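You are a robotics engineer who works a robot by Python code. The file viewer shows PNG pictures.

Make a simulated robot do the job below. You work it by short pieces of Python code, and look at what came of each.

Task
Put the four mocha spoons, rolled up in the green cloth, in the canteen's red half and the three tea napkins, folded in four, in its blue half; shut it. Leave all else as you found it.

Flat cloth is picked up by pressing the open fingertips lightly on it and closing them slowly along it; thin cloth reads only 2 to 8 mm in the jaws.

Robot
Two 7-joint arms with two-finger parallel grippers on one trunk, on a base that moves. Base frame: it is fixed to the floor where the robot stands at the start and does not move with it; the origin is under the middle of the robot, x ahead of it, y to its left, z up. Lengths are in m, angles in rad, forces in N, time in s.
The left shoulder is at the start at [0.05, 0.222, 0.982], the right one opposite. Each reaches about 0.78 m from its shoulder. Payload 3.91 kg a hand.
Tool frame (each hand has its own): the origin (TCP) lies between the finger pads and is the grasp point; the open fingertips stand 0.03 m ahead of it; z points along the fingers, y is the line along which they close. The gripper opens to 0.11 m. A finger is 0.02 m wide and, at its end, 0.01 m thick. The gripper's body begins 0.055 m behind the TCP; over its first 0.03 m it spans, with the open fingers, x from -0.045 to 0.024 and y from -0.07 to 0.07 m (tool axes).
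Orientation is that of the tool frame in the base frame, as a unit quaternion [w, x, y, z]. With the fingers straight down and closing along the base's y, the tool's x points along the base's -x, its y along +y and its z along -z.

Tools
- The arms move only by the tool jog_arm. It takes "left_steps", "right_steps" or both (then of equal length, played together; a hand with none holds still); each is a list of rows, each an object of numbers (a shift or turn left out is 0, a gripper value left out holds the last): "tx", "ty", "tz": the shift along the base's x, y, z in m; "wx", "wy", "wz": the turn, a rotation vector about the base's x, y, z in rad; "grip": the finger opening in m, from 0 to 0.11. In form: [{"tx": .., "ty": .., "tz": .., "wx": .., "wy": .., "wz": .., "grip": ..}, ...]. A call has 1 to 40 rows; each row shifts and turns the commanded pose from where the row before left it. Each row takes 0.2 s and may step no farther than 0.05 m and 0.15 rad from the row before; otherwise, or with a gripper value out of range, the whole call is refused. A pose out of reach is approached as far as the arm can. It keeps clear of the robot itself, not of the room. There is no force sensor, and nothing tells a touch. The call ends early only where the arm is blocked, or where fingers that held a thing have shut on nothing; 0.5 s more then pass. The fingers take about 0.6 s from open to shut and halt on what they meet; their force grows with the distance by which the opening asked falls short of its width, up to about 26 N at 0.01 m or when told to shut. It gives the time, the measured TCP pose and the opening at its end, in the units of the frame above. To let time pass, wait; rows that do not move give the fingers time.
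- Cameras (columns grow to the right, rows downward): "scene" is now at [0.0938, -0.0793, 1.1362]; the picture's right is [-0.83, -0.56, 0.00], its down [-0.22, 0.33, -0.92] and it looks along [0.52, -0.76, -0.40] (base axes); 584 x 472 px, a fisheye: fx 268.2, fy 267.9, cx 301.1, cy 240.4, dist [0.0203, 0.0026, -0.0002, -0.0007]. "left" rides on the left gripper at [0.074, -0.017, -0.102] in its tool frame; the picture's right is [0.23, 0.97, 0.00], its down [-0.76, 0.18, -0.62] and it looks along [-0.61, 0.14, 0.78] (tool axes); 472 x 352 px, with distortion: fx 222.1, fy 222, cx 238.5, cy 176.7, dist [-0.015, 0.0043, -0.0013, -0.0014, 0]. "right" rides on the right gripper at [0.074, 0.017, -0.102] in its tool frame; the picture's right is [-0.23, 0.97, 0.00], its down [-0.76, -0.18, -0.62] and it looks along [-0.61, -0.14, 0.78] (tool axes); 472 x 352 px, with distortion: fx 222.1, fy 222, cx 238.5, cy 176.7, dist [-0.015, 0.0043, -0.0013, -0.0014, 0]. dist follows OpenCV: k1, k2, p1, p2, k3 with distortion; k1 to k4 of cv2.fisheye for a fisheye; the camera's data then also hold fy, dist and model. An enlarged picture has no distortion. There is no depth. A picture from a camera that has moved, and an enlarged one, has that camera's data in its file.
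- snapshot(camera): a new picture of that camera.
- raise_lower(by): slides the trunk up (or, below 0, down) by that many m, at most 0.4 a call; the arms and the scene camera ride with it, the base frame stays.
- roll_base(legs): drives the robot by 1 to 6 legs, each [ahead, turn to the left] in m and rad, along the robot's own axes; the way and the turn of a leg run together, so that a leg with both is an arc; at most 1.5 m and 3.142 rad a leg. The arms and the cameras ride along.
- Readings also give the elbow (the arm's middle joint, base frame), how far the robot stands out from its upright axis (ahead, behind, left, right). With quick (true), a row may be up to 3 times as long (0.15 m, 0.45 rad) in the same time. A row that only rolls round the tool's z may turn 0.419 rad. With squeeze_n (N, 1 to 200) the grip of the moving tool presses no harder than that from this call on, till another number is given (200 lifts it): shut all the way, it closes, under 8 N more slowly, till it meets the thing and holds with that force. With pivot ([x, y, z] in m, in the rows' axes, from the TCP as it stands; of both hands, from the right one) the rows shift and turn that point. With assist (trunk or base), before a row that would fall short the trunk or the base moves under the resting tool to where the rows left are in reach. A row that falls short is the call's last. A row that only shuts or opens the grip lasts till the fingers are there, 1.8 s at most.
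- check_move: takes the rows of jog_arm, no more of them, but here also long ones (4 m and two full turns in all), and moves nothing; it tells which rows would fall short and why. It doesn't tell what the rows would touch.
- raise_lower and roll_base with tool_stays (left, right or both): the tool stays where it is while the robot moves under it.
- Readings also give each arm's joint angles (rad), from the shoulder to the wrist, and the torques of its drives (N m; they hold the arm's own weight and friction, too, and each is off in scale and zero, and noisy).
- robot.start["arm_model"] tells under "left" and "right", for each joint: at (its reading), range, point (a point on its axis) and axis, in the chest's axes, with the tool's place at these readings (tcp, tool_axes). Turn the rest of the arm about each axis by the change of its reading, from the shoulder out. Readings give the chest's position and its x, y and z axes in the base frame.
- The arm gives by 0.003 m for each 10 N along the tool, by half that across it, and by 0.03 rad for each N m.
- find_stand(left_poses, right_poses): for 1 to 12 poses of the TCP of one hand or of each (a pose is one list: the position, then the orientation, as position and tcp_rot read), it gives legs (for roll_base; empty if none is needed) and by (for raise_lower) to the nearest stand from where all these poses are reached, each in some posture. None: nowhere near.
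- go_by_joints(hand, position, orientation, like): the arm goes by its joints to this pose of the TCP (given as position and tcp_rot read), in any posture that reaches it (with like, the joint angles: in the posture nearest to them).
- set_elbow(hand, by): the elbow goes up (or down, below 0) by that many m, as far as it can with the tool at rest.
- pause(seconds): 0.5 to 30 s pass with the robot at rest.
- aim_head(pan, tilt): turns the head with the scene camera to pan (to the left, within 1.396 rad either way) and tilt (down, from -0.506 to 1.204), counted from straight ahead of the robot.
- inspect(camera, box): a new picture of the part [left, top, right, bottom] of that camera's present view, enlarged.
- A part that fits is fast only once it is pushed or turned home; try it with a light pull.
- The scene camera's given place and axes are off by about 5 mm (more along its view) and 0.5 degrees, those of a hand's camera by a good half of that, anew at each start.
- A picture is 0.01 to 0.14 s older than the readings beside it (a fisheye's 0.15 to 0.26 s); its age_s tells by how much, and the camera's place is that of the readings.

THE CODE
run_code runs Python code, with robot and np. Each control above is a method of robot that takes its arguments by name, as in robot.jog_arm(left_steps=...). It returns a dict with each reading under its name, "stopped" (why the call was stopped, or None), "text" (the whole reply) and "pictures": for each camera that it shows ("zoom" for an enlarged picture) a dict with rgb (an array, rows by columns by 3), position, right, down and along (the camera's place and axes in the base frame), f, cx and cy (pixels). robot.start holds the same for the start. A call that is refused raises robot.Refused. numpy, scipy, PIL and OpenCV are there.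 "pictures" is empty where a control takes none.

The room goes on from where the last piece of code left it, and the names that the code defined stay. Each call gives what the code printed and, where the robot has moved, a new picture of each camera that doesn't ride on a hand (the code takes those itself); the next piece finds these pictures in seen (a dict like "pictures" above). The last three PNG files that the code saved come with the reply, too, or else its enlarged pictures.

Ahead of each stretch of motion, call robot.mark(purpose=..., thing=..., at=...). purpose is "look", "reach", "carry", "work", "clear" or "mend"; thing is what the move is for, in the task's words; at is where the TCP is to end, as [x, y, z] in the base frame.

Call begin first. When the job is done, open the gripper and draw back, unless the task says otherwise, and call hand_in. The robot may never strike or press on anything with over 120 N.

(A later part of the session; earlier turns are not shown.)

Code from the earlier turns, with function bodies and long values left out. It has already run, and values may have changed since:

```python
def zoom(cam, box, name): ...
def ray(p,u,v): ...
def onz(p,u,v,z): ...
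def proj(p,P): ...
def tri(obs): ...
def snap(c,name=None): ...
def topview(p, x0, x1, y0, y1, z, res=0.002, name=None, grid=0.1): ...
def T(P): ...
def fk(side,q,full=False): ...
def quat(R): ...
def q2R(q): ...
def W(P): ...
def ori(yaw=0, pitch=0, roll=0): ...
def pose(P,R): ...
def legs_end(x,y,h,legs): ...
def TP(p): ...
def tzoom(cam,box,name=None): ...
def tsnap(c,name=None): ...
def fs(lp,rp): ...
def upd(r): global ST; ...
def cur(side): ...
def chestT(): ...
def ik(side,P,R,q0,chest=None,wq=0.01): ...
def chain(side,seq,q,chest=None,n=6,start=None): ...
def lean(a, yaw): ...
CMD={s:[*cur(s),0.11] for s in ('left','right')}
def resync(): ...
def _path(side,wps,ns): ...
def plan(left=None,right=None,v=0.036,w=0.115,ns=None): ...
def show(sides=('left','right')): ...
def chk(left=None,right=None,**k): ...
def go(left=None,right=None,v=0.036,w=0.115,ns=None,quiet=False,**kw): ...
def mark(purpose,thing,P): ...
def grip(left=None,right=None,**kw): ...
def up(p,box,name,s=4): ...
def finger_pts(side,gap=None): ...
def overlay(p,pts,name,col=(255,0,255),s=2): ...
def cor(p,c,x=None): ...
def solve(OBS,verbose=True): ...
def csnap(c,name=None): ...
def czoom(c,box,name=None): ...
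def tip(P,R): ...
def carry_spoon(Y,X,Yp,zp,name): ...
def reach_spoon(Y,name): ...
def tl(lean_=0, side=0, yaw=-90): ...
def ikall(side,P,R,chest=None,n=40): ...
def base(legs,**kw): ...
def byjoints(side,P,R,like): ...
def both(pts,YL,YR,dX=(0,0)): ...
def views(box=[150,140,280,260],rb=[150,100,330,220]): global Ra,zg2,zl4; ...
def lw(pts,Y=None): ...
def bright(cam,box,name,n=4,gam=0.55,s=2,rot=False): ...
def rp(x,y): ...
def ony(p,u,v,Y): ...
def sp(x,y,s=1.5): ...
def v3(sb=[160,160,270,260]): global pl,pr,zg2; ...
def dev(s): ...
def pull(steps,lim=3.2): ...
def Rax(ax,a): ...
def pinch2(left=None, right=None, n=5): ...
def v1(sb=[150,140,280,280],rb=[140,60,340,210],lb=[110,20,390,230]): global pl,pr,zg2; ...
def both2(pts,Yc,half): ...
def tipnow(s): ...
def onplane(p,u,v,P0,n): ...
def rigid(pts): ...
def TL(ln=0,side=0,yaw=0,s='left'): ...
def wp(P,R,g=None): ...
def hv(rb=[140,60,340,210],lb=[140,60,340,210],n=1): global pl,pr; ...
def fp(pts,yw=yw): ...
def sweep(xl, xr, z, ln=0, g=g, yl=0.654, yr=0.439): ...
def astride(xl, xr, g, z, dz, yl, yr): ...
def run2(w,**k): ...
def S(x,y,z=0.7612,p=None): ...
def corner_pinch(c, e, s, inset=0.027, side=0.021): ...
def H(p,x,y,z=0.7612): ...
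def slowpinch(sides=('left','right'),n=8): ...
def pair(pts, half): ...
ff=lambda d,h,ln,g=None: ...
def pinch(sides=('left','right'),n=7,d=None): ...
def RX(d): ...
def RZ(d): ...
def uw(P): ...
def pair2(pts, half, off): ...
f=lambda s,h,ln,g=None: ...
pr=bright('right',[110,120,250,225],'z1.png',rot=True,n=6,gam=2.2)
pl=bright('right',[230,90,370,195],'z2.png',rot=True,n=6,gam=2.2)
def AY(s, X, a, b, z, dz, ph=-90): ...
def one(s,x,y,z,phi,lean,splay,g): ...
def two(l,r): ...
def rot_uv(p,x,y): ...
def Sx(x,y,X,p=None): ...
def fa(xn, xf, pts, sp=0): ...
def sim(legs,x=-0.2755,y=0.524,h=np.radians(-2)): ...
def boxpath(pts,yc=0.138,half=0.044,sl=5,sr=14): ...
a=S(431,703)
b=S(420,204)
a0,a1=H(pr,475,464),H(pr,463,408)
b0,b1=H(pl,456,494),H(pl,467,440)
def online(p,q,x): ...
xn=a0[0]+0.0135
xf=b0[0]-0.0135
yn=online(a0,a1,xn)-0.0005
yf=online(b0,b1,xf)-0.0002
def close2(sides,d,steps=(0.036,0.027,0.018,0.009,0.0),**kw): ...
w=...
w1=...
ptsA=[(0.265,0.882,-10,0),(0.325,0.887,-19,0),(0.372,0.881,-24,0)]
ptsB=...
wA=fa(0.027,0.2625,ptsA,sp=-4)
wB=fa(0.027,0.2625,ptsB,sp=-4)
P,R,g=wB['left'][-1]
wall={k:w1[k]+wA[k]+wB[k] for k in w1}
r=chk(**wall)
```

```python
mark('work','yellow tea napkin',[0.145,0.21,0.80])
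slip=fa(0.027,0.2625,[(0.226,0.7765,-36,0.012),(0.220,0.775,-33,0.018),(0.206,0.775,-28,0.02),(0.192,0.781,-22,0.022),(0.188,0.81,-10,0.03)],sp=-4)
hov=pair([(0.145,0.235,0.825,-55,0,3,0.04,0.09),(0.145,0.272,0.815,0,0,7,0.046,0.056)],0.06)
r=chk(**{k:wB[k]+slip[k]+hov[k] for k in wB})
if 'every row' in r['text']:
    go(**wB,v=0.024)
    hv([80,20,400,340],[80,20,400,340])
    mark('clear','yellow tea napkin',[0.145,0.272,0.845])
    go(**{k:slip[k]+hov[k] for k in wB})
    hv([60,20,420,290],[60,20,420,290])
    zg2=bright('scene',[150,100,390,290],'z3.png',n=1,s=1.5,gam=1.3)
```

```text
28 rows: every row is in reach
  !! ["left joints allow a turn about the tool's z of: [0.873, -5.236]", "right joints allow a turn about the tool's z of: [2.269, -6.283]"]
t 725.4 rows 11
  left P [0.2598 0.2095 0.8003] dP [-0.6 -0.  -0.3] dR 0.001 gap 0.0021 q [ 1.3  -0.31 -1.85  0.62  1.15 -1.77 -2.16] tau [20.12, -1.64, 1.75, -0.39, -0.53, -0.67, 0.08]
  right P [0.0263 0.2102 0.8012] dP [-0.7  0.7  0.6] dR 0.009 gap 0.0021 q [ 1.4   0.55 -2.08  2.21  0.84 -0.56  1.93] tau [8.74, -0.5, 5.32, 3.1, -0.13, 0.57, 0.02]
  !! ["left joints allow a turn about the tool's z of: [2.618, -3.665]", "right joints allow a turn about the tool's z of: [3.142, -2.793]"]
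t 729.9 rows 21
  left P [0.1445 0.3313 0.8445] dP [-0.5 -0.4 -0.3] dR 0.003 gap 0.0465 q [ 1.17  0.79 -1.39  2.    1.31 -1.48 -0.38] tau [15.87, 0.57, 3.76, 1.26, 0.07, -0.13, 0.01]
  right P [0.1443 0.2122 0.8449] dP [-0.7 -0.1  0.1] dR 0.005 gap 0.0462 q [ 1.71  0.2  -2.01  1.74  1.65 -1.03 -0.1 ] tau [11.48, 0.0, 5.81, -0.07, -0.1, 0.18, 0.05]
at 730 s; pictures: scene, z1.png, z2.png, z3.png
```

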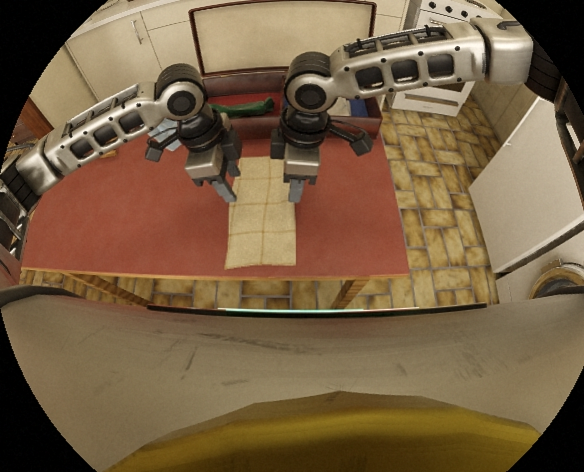

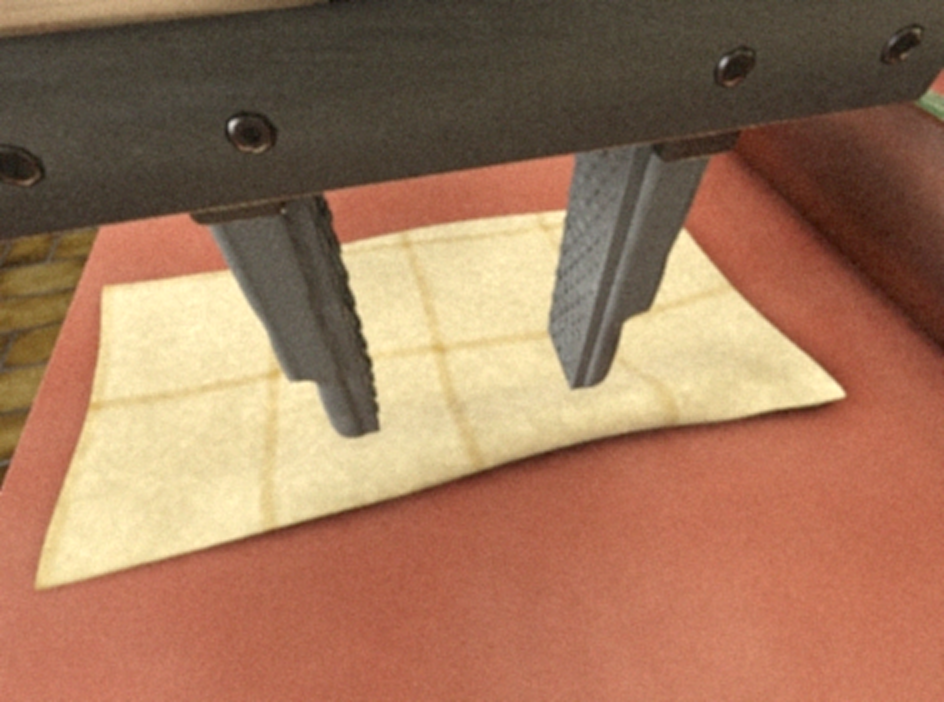

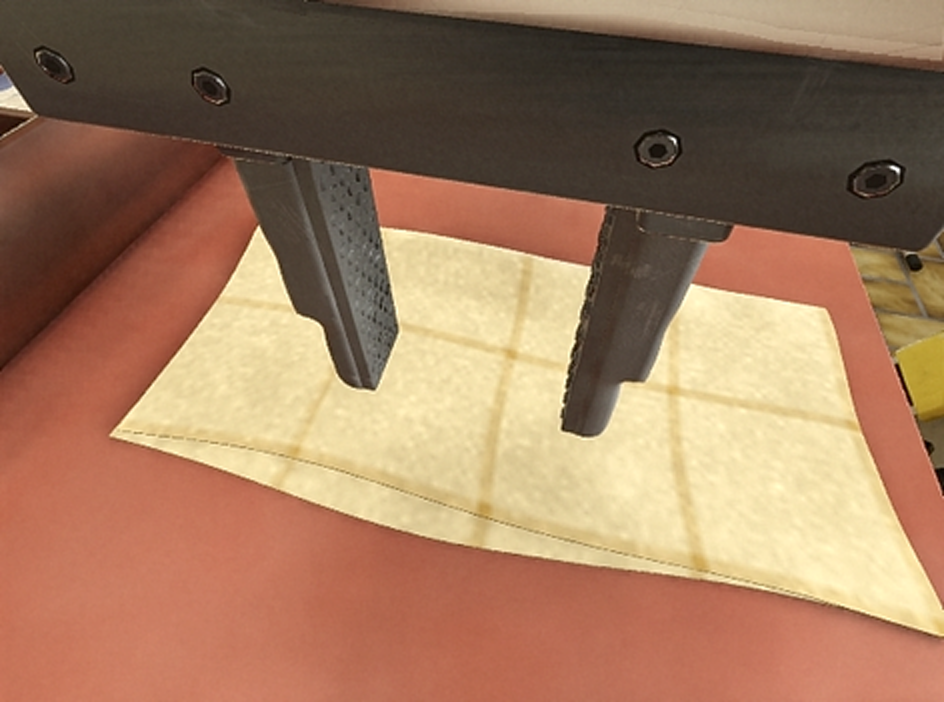

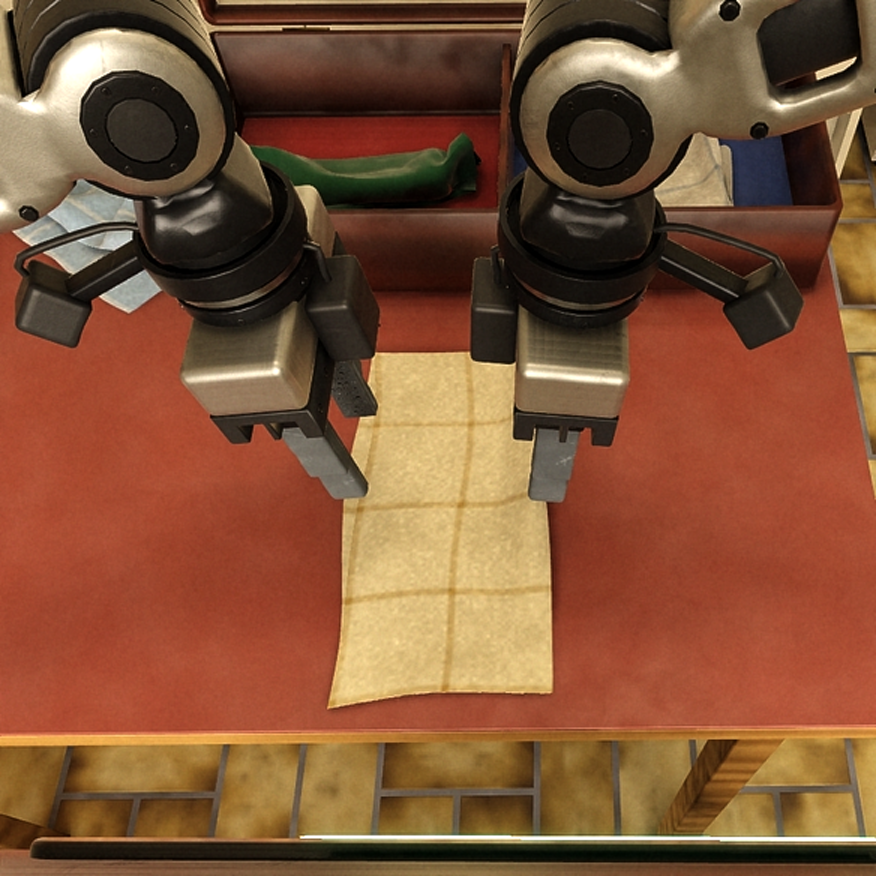

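```python
print('top hem',H(pl,484,517,0.762),H(pl,490,470,0.762),'low hem',H(pl,481,546,0.761),'mid',H(pl,512,353,0.762),H(pr,440,348,0.762))
for z in (0.762,0.766,0.77): print(z,'spine',H(pr,480,468,z),H(pr,468,440,z),H(pr,452,403,z),H(pl,528,258,z),H(pl,524,285,z))
```

```text
top hem [0.1382 0.3391 0.762 ] [0.1397 0.3233 0.762 ] low hem [0.1372 0.3476 0.761 ] mid [0.1417 0.2726 0.762 ] [0.1426 0.2727 0.762 ]
0.762 spine [0.1462 0.2192 0.762 ] [0.1445 0.2303 0.762 ] [0.1421 0.2463 0.762 ] [0.1447 0.2149 0.762 ] [0.1435 0.2333 0.762 ]
0.766 spine [0.1457 0.2171 0.766 ] [0.1442 0.2279 0.766 ] [0.1418 0.2436 0.766 ] [0.1443 0.2196 0.766 ] [0.1431 0.2375 0.766 ]
0.77 spine [0.1453 0.215  0.77  ] [0.1438 0.2255 0.77  ] [0.1415 0.2409 0.77  ] [0.1439 0.2242 0.77  ] [0.1428 0.2417 0.77  ]
at 730 s; pictures: none, as the robot has not moved
```

```python
mark('reach','yellow tea napkin',[0.142,0.28,0.79])
w=two([(0.1396,0.324,0.778,4,0,4,0.046),(0.1396,0.324,0.765,4,0,4,0.046),(0.1396,0.324,0.7603,4,0,4,0.046)],
      [(0.1448,0.234,0.778,4,0,13,0.046),(0.1448,0.234,0.766,4,0,13,0.046),(0.1448,0.234,0.7617,4,0,13,0.046)])
go(**w,ns=[3,1,1])
hv([140,80,340,230],[140,80,340,230])
print(H(pl,472,351,0.762),tipnow('left'),tipnow('right'))
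```

```text
!! ["left joints allow a turn about the tool's z of: [2.793, -3.665]", "right joints allow a turn about the tool's z of: [3.142, -2.793]"]
t 731.9 rows 5
  left P [0.1394 0.3255 0.7922] dP [-0.1 -0.6  2. ] dR 0.003 gap 0.0455 q [ 1.08  0.73 -1.46  1.94  1.18 -1.43 -0.29] tau [13.4, 0.45, 2.33, 0.76, -0.1, 0.13, 0.11]
  right P [0.145  0.2275 0.7931] dP [-0.2  0.2  2.2] dR 0.006 gap 0.0462 q [ 1.56  0.2  -2.03  1.66  1.56 -0.89 -0.2 ] tau [10.16, -0.28, 4.5, 0.39, -0.09, 0.12, 0.0]
[0.1435 0.3138 0.762 ] [0.1396 0.324  0.7603] [0.1448 0.234  0.7617]
at 732 s; pictures: scene, z1.png, z2.png
```

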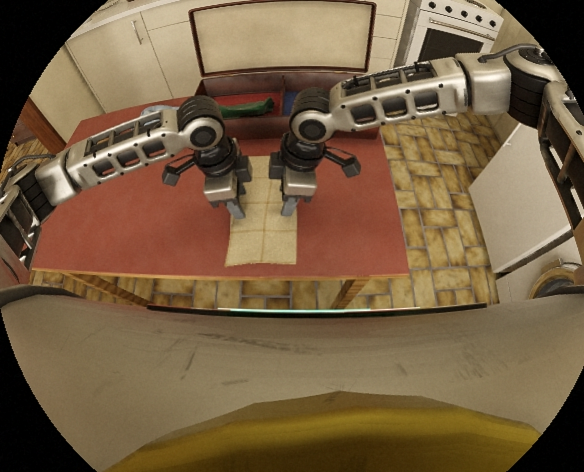

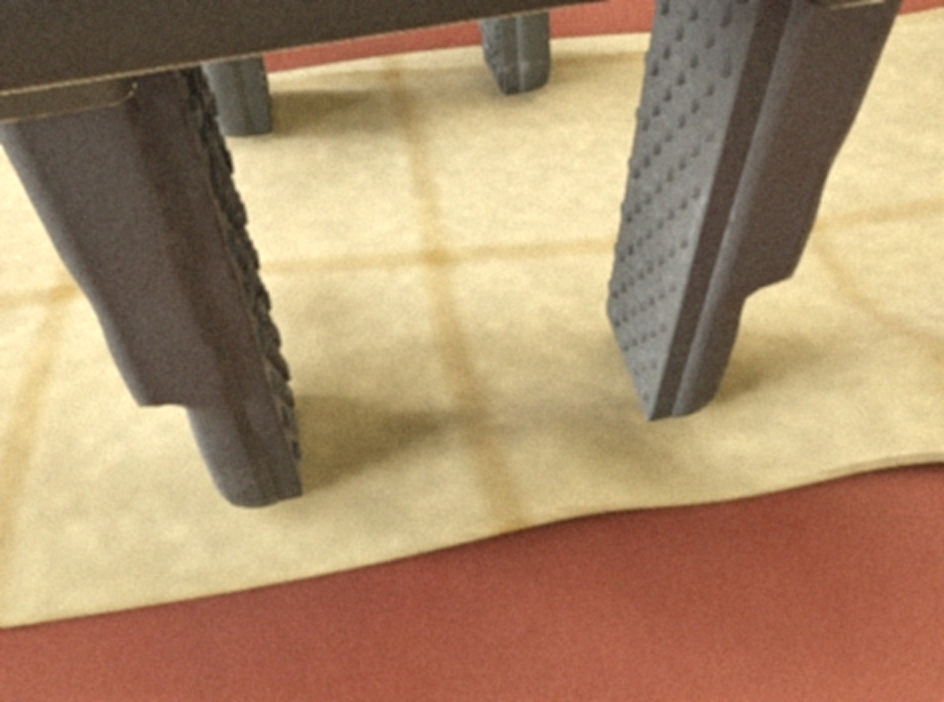

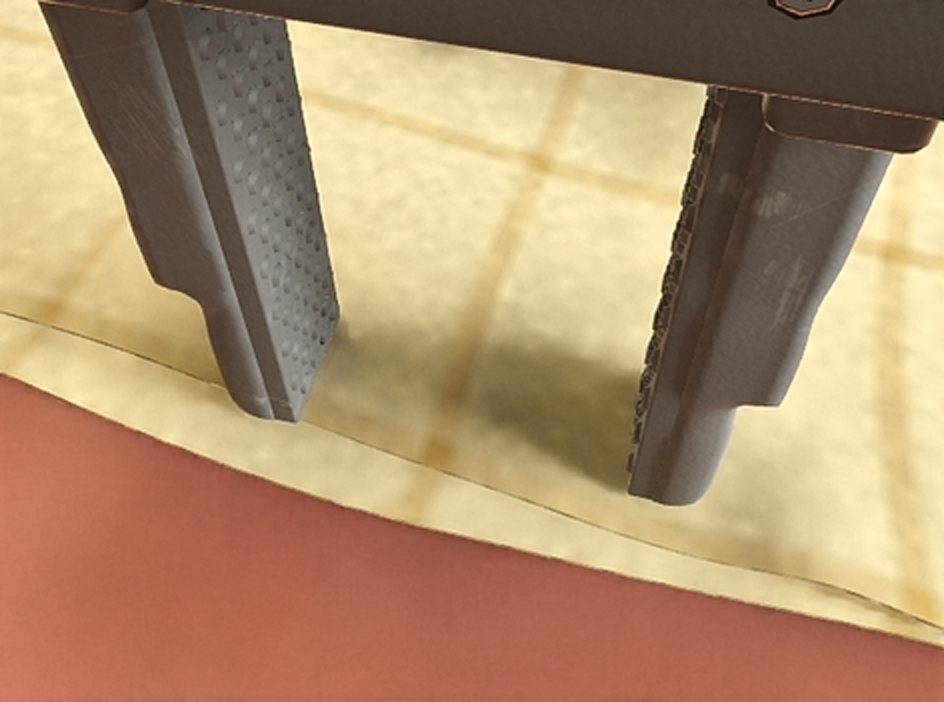

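```python
print('L line',H(pl,440,450,0.762),H(pl,470,350,0.762),'low',H(pl,417,503,0.761),'pads',H(pl,298,421,0.762),H(pl,630,493,0.762))
print('R line',H(pr,485,455,0.763),H(pr,460,360,0.763),'pads',H(pr,301,495,0.762),H(pr,651,419,0.762))
```

```text
L line [0.1426 0.3315 0.762 ] [0.1438 0.3137 0.762 ] low [0.1431 0.3397 0.761 ] pads [0.1632 0.3331 0.762 ] [0.116  0.3301 0.762 ]
R line [0.1452 0.2254 0.763 ] [0.1444 0.2442 0.763 ] pads [0.12   0.2242 0.762 ] [0.1694 0.2282 0.762 ]
at 732 s; pictures: none, as the robot has not moved
```

```python
go(left=[one('left',0.1403,0.3235,0.766,4,0,4,0.046),one('left',0.1432,0.322,0.766,2,0,4,0.046),one('left',0.1432,0.322,0.7603,2,0,4,0.046)],ns=[1,1,2],quiet=True)
hv([140,80,340,230],[140,80,340,230])
print('pads',H(pl,298,421,0.762),H(pl,630,493,0.762))
```

```text
!! ["left joints allow a turn about the tool's z of: [2.793, -3.665]"]
pads [0.1671 0.3311 0.762 ] [0.1198 0.3295 0.762 ]
at 733 s; pictures: scene, z1.png, z2.png
```

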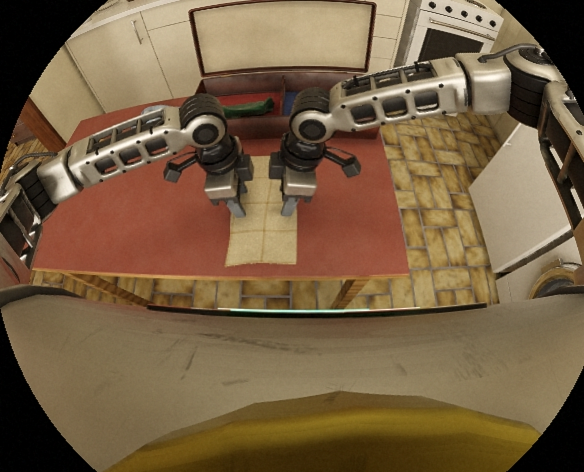

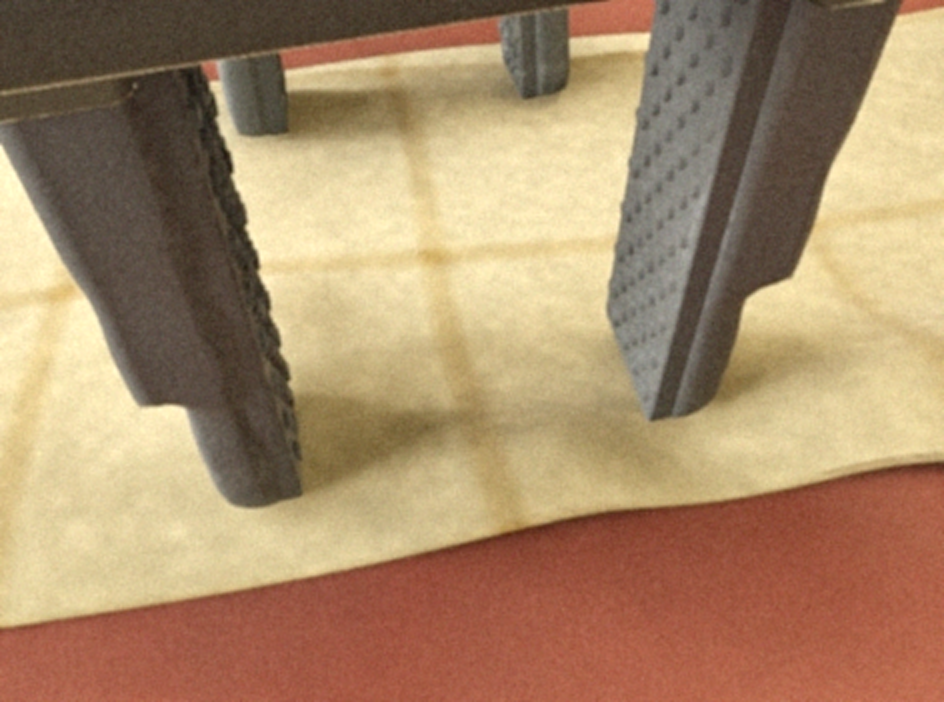

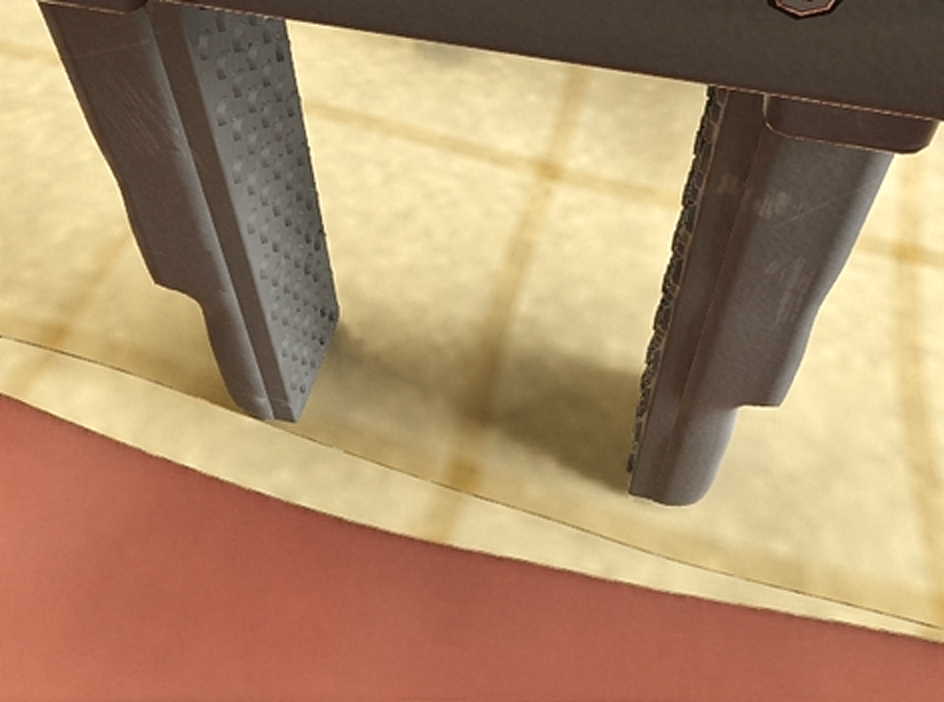

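```python
mark('work','yellow tea napkin',[0.155,0.278,0.79])
close2(('left','right'),{'left':[0.012,0,0],'right':[0.0105,0,0]})
hv([80,20,400,300],[80,20,400,300])
_=bright('left',[195,85,295,185],'z3.png',n=2,gam=1.0,s=1.5,rot=True)
```

```text
!! ["left joints allow a turn about the tool's z of: [2.618, -3.84]", "right joints allow a turn about the tool's z of: [3.316, -2.618]"]
t 734.4 rows 5
  left P [0.1547 0.3234 0.793 ] dP [-0.5 -0.7  2.8] dR 0.004 gap 0.0077 q [ 1.09  0.7  -1.45  1.87  1.19 -1.42 -0.36] tau [12.86, 0.98, 2.63, 0.21, -0.22, -0.1, 0.09]
  right P [0.1546 0.2276 0.7934] dP [-1.2  0.4  2.5] dR 0.008 gap 0.0063 q [ 1.55  0.2  -2.03  1.62  1.58 -0.88 -0.24] tau [10.69, 0.67, 4.25, 0.34, -0.06, -0.14, -0.06]
at 734 s; pictures: scene, z1.png, z2.png, z3.png
```

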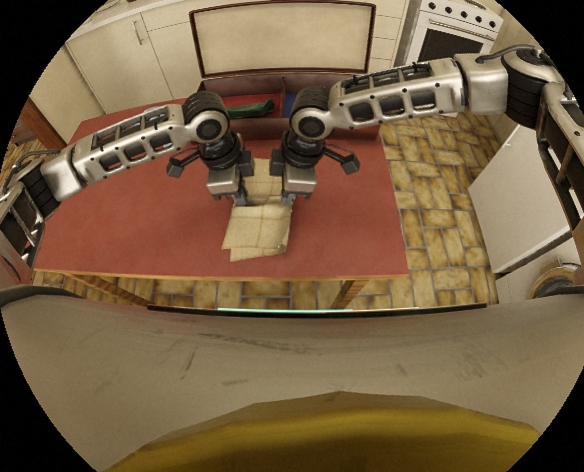

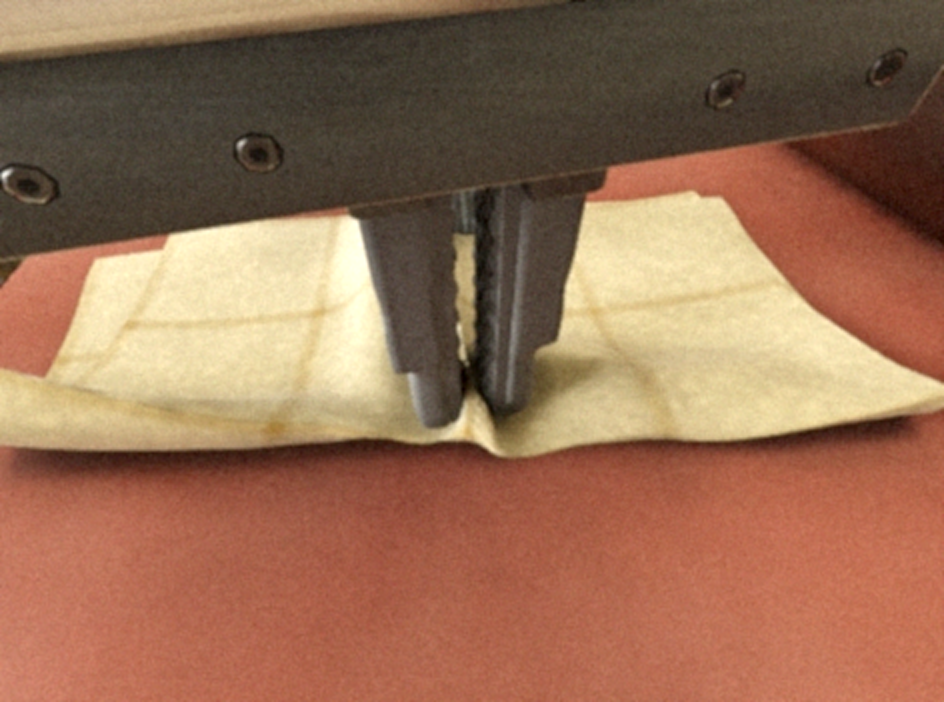

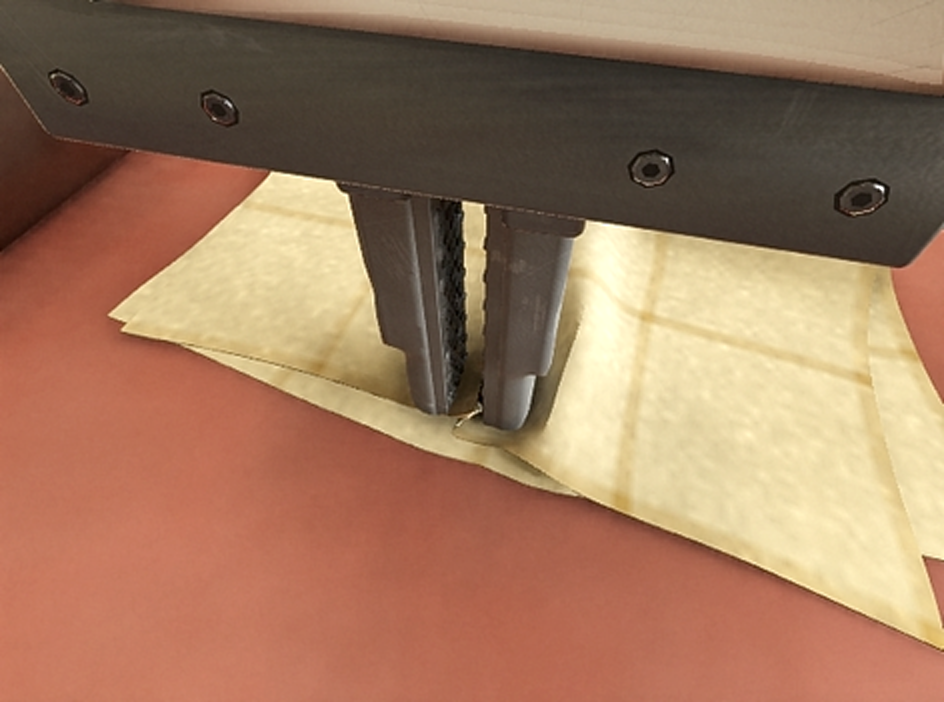

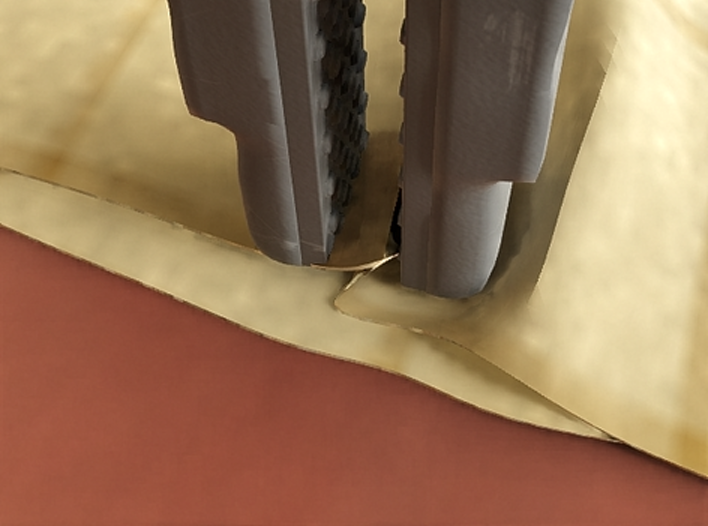

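```python
zg2=bright('scene',[200,160,330,280],'z3.png',n=2,s=1.5,gam=1.4)
print('top far',H(pl,108,316,0.762),'low far',H(pl,122,331,0.761),'top near',H(pl,944,650,0.763),'qline near',H(pl,622,512,0.763),'qline far',H(pl,292,368,0.762),'low centre',H(pl,488,462,0.761))
print('R: low near',H(pr,95,258,0.761),'top near',H(pr,168,234,0.762),'far',H(pr,722,197,0.762),H(pr,694,192,0.762))
```

```text
top far [0.2692 0.3237 0.762 ] low far [0.2622 0.327  0.761 ] top near [0.0498 0.3545 0.763 ] qline near [0.1139 0.3435 0.763 ] qline far [0.2068 0.3263 0.762 ] low centre [0.1469 0.3387 0.761 ]
R: low near [0.0188 0.3374 0.761 ] top near [0.044  0.3486 0.762 ] far [0.2736 0.3247 0.762 ] [0.2646 0.3317 0.762 ]
at 734 s; pictures: z3.png
```

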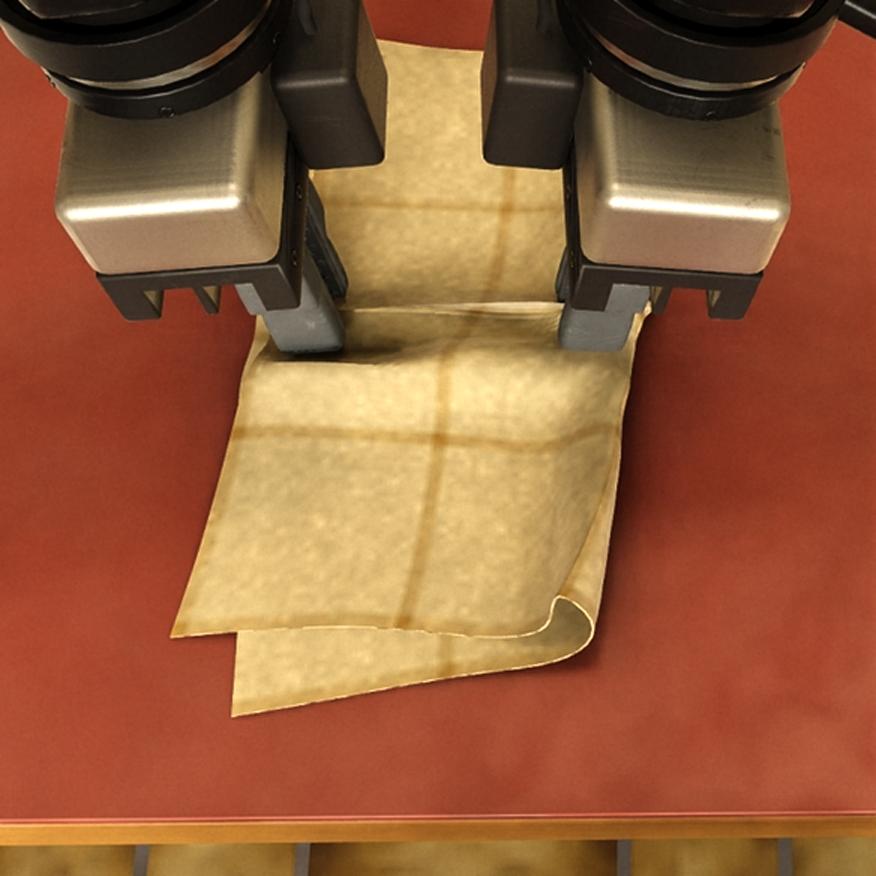

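```python
mark('mend','yellow tea napkin',[0.115,0.278,0.79])
def AX(s,Y,a,b,z,sp,phi=0): return one(s,(a+b)/2,Y,z,phi,0,sp,b-a)
L=[AX('left',0.322,0.148,0.163,0.7635,4),AX('left',0.322,0.146,0.165,0.777,4),AX('left',0.320,0.102,0.168,0.777,4),AX('left',0.320,0.102,0.168,0.765,4),AX('left',0.320,0.102,0.168,0.7612,4)]
R=[AX('right',0.234,0.148,0.163,0.765,13),AX('right',0.235,0.146,0.165,0.779,13),AX('right',0.241,0.098,0.168,0.779,13),AX('right',0.241,0.098,0.168,0.767,13),AX('right',0.241,0.098,0.168,0.7626,13)]
L+=[AX('left',0.320-0.004*k,0.102-0.041*k,0.168,0.7612,4) for k in (0.2,0.4,0.6,0.8,1)]
R+=[AX('right',0.241-0.004*k,0.098-0.034*k,0.168,0.7626,13) for k in (0.2,0.4,0.6,0.8,1)]
go(left=L,right=R,ns=[1,2,2,1,2,1,1,1,1,1])
hv([60,20,420,290],[60,20,420,290])
zg2=bright('scene',[200,160,330,280],'z3.png',n=2,s=1.5,gam=1.4)
```

```text
!! ["left joints allow a turn about the tool's z of: [2.793, -3.665]", "right joints allow a turn about the tool's z of: [2.618, -2.967]"]
t 737.4 rows 13
  left P [0.1144 0.318  0.7923] dP [-0.1 -0.1  1.2] dR 0.005 gap 0.1067 q [ 1.05  0.74 -1.47  2.02  1.14 -1.44 -0.28] tau [12.04, 0.72, 3.02, 1.57, 0.09, -0.19, 0.1]
  right P [0.1154 0.2308 0.7931] dP [-0.6  0.5  1.3] dR 0.004 gap 0.1043 q [ 1.58  0.19 -2.07  1.78  1.46 -0.86  0.03] tau [10.48, 0.0, 4.82, 0.81, 0.02, 0.12, 0.0]
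at 737 s; pictures: scene, z1.png, z2.png, z3.png
```

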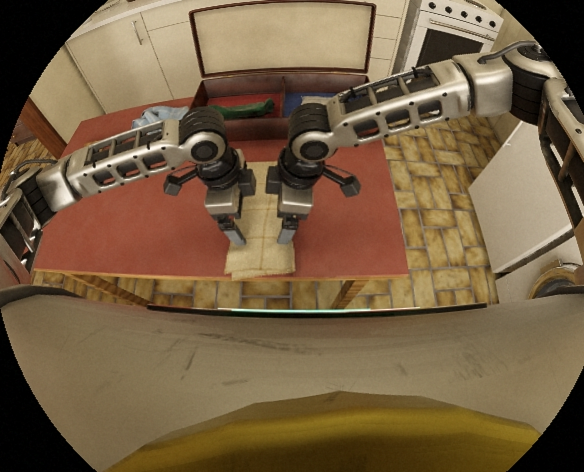

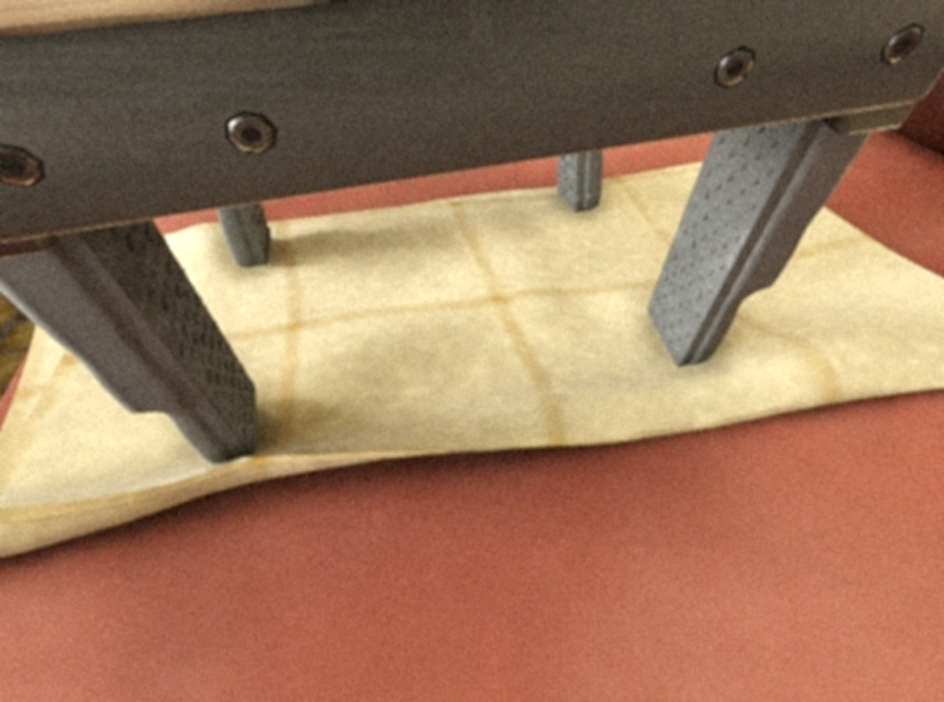

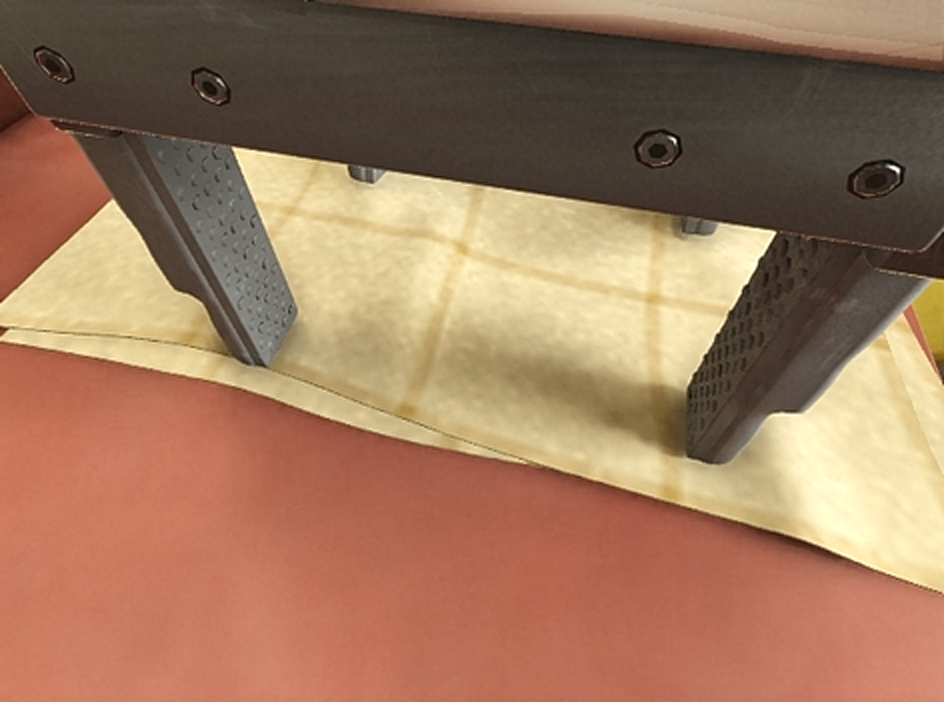

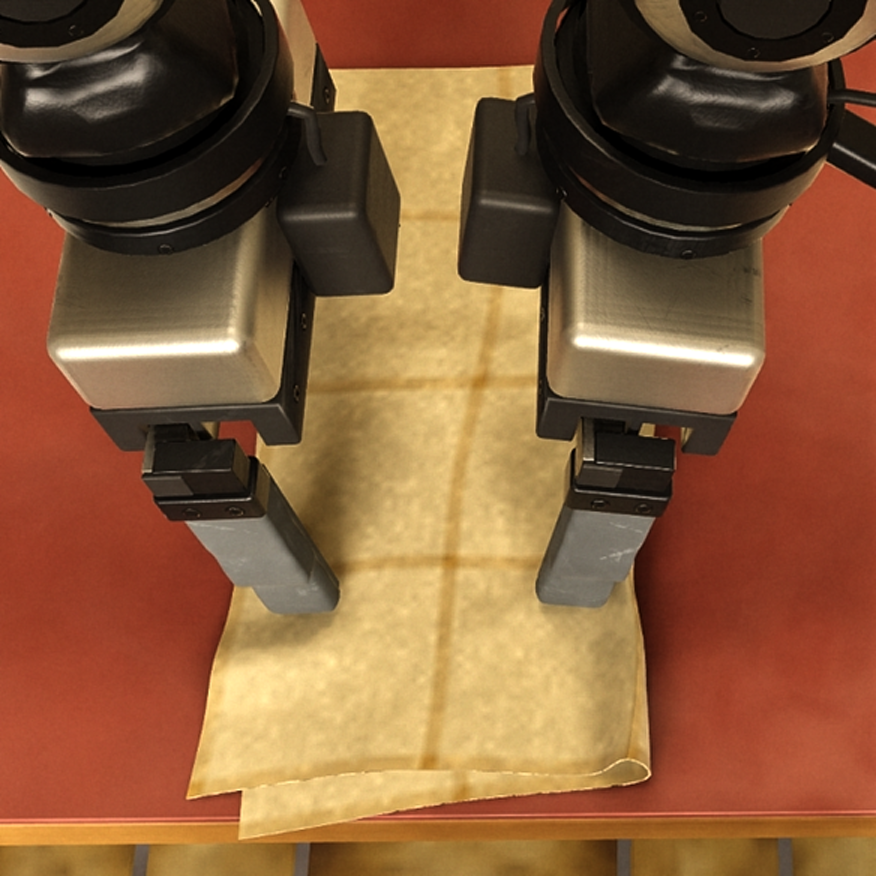

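```python
print('line',H(pl,407,412,0.762),H(pl,428,360,0.762),H(pl,462,252,0.763))
print('top hem',[H(pl,*a,0.762) for a in [(275,370),(330,388),(405,416),(480,446),(540,465)]])
print('low hem',[H(pl,*a,0.761) for a in [(255,394),(320,415),(390,437),(470,455)]])
for z in (0.762,0.766): print('R',z,[H(pr,*a,z) for a in [(558,445),(548,395),(500,298),(690,430),(400,457)]])
_=bright('left',[195,125,315,205],'z1.png',n=4,gam=1.8,s=1.5,rot=True)
```

```text
line [0.1293 0.3286 0.762 ] [0.1288 0.3121 0.762 ] [0.1301 0.2701 0.763 ]
top hem [array([0.1669, 0.3249, 0.762 ]), array([0.1507, 0.3267, 0.762 ]), array([0.1294, 0.3298, 0.762 ]), array([0.1095, 0.3333, 0.762 ]), array([0.0948, 0.3347, 0.762 ])]
low hem [array([0.1689, 0.3324, 0.761 ]), array([0.1503, 0.3341, 0.761 ]), array([0.1314, 0.3357, 0.761 ]), array([0.1114, 0.3356, 0.761 ])]
R 0.762 [array([0.1308, 0.2141, 0.762 ]), array([0.1334, 0.2293, 0.762 ]), array([0.1315, 0.2705, 0.762 ]), array([0.162 , 0.2103, 0.762 ]), array([0.0945, 0.2203, 0.762 ])]
R 0.766 [array([0.1297, 0.2114, 0.766 ]), array([0.1321, 0.226 , 0.766 ]), array([0.1304, 0.2657, 0.766 ]), array([0.1598, 0.2076, 0.766 ]), array([0.0947, 0.2173, 0.766 ])]
at 737 s; pictures: z1.png
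```

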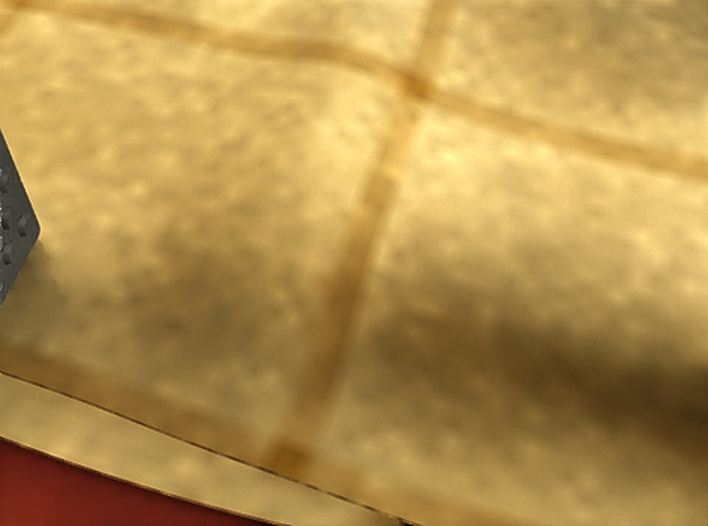

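```python
mark('reach','yellow tea napkin',[0.13,0.273,0.79])
def AXL(s,Y,a,b,z,sp,phi=0,ln=0): return one(s,(a+b)/2,Y,z,phi,ln,sp,b-a)
L=[AXL('left',0.317,0.061,0.168,0.770,4),AXL('left',0.3255,0.106,0.152,0.771,6,0,-0.8),AXL('left',0.3255,0.106,0.152,0.764,6,0,-0.8),AXL('left',0.3255,0.106,0.152,0.7603,6,0,-0.8)]
R=[AXL('right',0.237,0.064,0.168,0.774,12),AXL('right',0.2222,0.1090,0.1550,0.775,6,-4),AXL('right',0.2222,0.1090,0.1550,0.765,6,-4),AXL('right',0.2222,0.1090,0.1550,0.7604,6,-4)]
go(left=L,right=R,ns=[1,3,1,2])
hv([140,80,340,230],[140,80,340,230])
print('pads',H(pl,298,421,0.762),H(pl,630,493,0.762),H(pr,301,495,0.762),H(pr,651,419,0.762))
```

```text
!! ["left joints allow a turn about the tool's z of: [2.618, -3.84]", "right joints allow a turn about the tool's z of: [2.967, -2.967]"]
t 738.9 rows 7
  left P [0.1292 0.3285 0.7922] dP [-0.3 -0.1  2.1] dR 0.007 gap 0.0465 q [ 1.05  0.77 -1.44  1.97  1.18 -1.4  -0.37] tau [11.86, 0.6, 2.35, 1.5, 0.07, 0.07, 0.12]
  right P [0.1315 0.2196 0.7923] dP [-0.3  0.5  2.1] dR 0.004 gap 0.0455 q [ 1.59  0.14 -2.07  1.69  1.52 -0.97  0.05] tau [10.01, -0.6, 5.15, 0.16, 0.06, 0.18, -0.05]
pads [0.153  0.3338 0.762 ] [0.106  0.3337 0.762 ] [0.1058 0.2158 0.762 ] [0.1551 0.2128 0.762 ]
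at 739 s; pictures: scene, z1.png, z2.png
```

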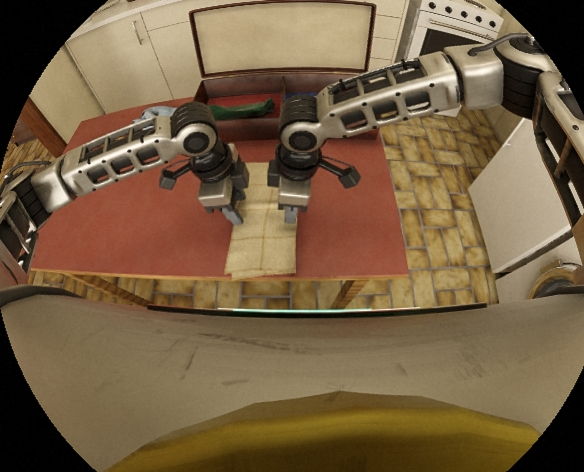

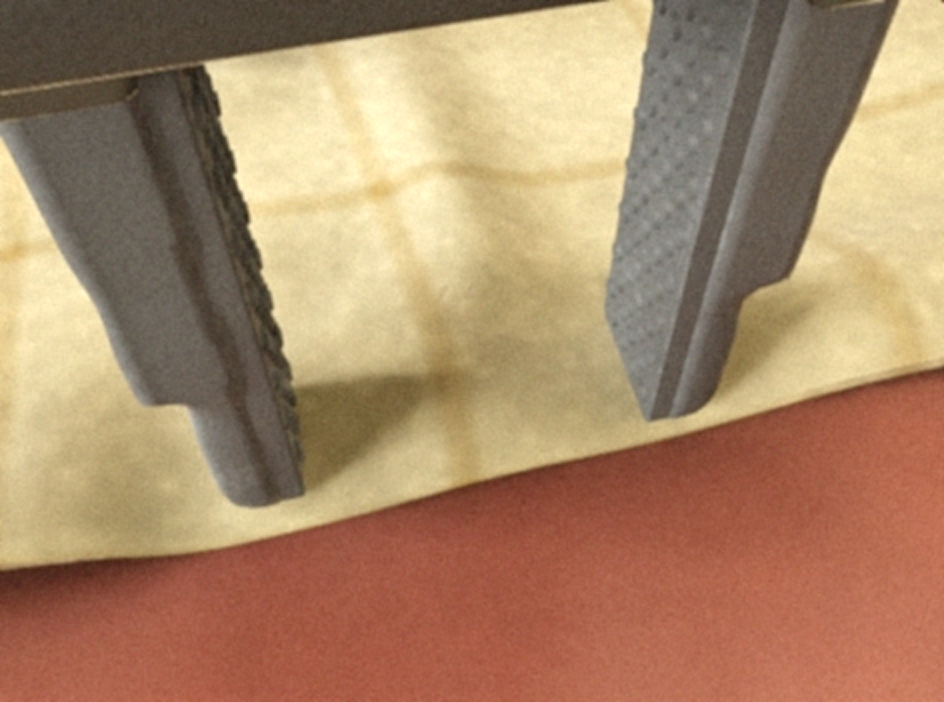

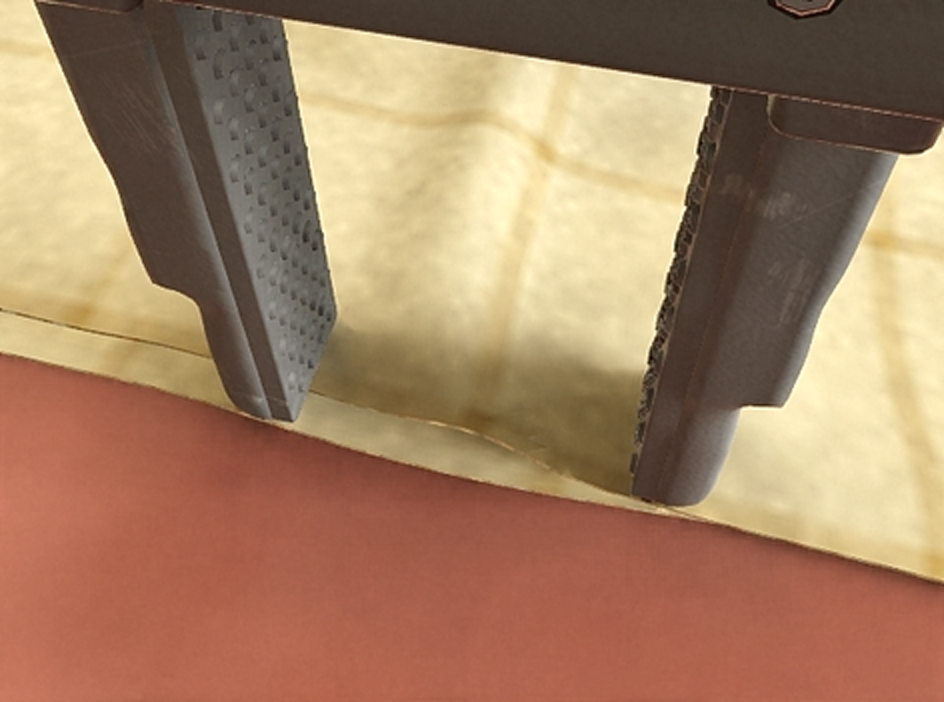

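```python
mark('work','yellow tea napkin',[0.11,0.273,0.79])
gs=[0.042,0.038,0.034,0.030,0.026]
L=[AXL('left',0.3255,0.106,0.106+g,0.7603,6,0,-np.degrees(0.0008/(g+0.01))) for g in gs]
R=[AXL('right',0.2222+0.035*(0.046-g),0.109,0.109+g,0.7604,6,-4) for g in gs]
go(left=L,right=R,ns=[1]*5)
hv([120,60,360,240],[120,60,360,240])
```

```text
!! ["left joints allow a turn about the tool's z of: [2.618, -3.84]", "right joints allow a turn about the tool's z of: [2.967, -2.967]"]
t 740.4 rows 5
  left P [0.1195 0.3286 0.7922] dP [-0.1 -0.   2.1] dR 0.008 gap 0.0234 q [ 1.04  0.78 -1.45  2.    1.18 -1.4  -0.35] tau [11.39, 1.72, 2.53, 1.03, 0.22, 0.0, 0.05]
  right P [0.1223 0.2202 0.7923] dP [0.5 0.4 2.1] dR 0.004 gap 0.0262 q [ 1.59  0.14 -2.07  1.73  1.5  -0.97  0.09] tau [9.8, -0.22, 4.42, 0.84, 0.15, 0.08, -0.03]
at 740 s; pictures: scene, z1.png, z2.png
```

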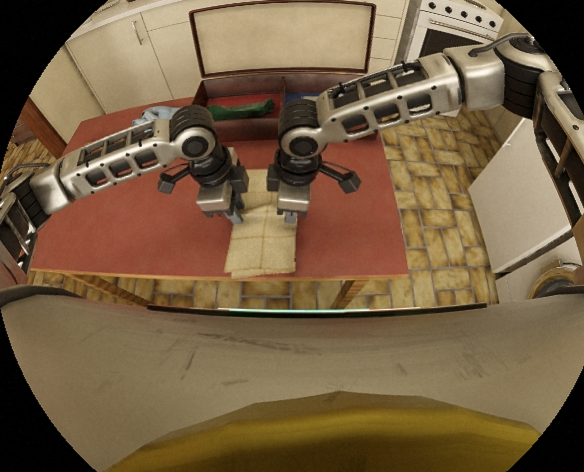

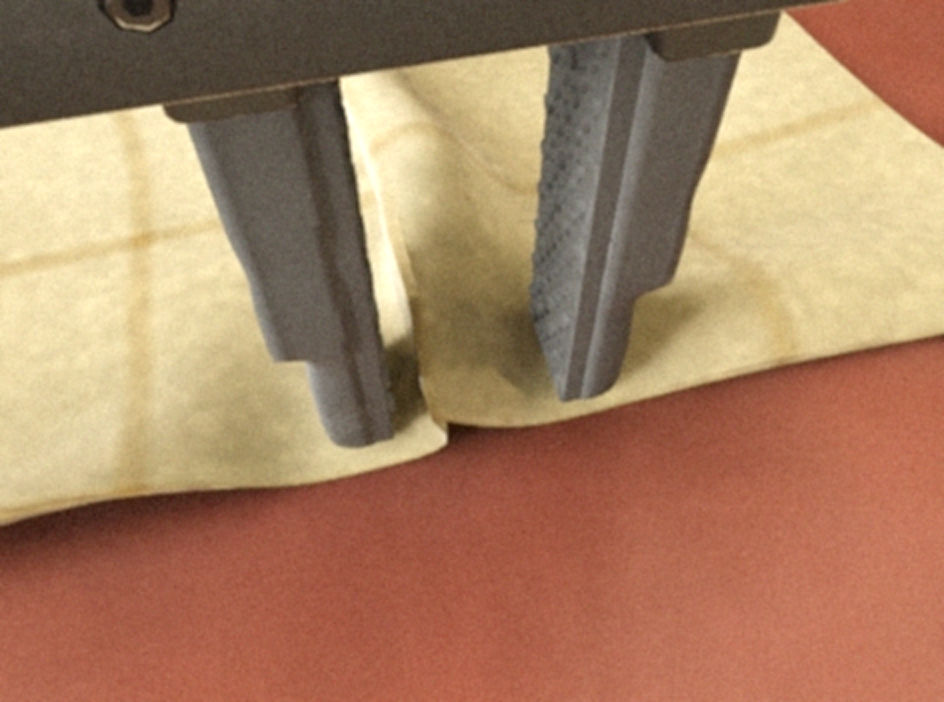

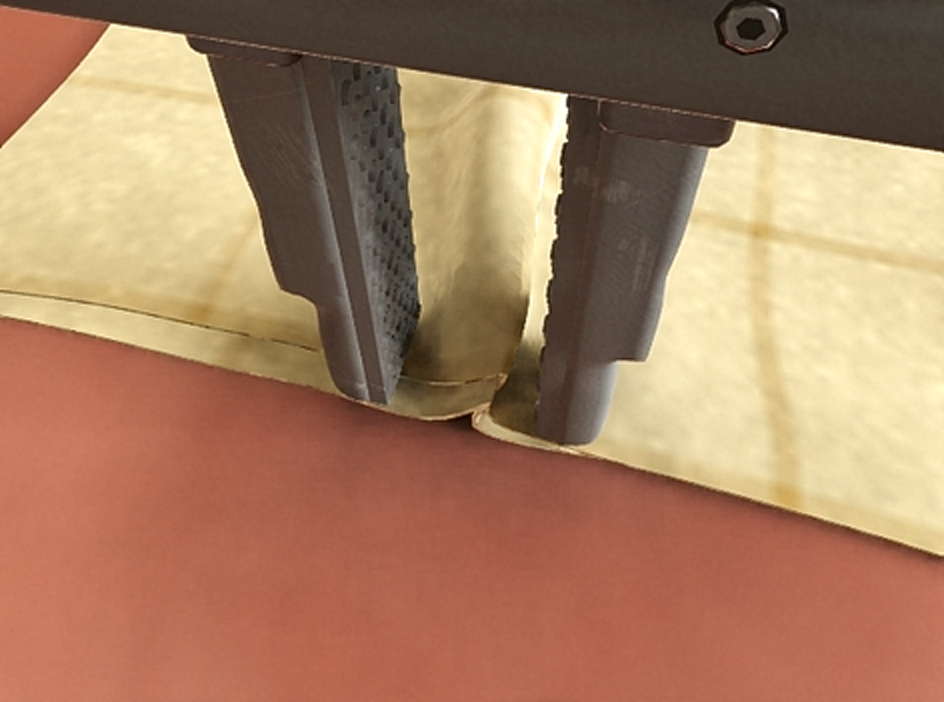

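```python
gs=[0.021,0.017,0.013]
L=[AXL('left',0.3255,0.106+0.5*(0.026-g)*0.5,0.106+0.5*(0.026-g)*0.5+g,0.7605,6,0,-1.2) for g in gs]
R=[AXL('right',0.2229,0.109+0.5*(0.026-g)*0.5,0.109+0.5*(0.026-g)*0.5+g,0.7606,6,-4) for g in gs]
go(left=L,right=R,ns=[1]*3)
hv([160,80,320,200],[160,80,320,200])
```

```text
!! ["left joints allow a turn about the tool's z of: [2.793, -3.84]", "right joints allow a turn about the tool's z of: [2.967, -2.967]"]
t 741.9 rows 3
  left P [0.117  0.3285 0.7923] dP [ 0.6 -0.1  2. ] dR 0.006 gap 0.0133 q [ 1.04  0.78 -1.45  2.01  1.18 -1.4  -0.35] tau [11.66, 1.34, 2.27, 1.45, 0.3, -0.19, 0.06]
  right P [0.1191 0.2202 0.7923] dP [0.6 0.4 1.9] dR 0.006 gap 0.0133 q [ 1.61  0.14 -2.09  1.74  1.5  -0.95  0.11] tau [9.68, -0.76, 4.38, 0.67, 0.06, -0.04, 0.04]
at 742 s; pictures: scene, z1.png, z2.png
```

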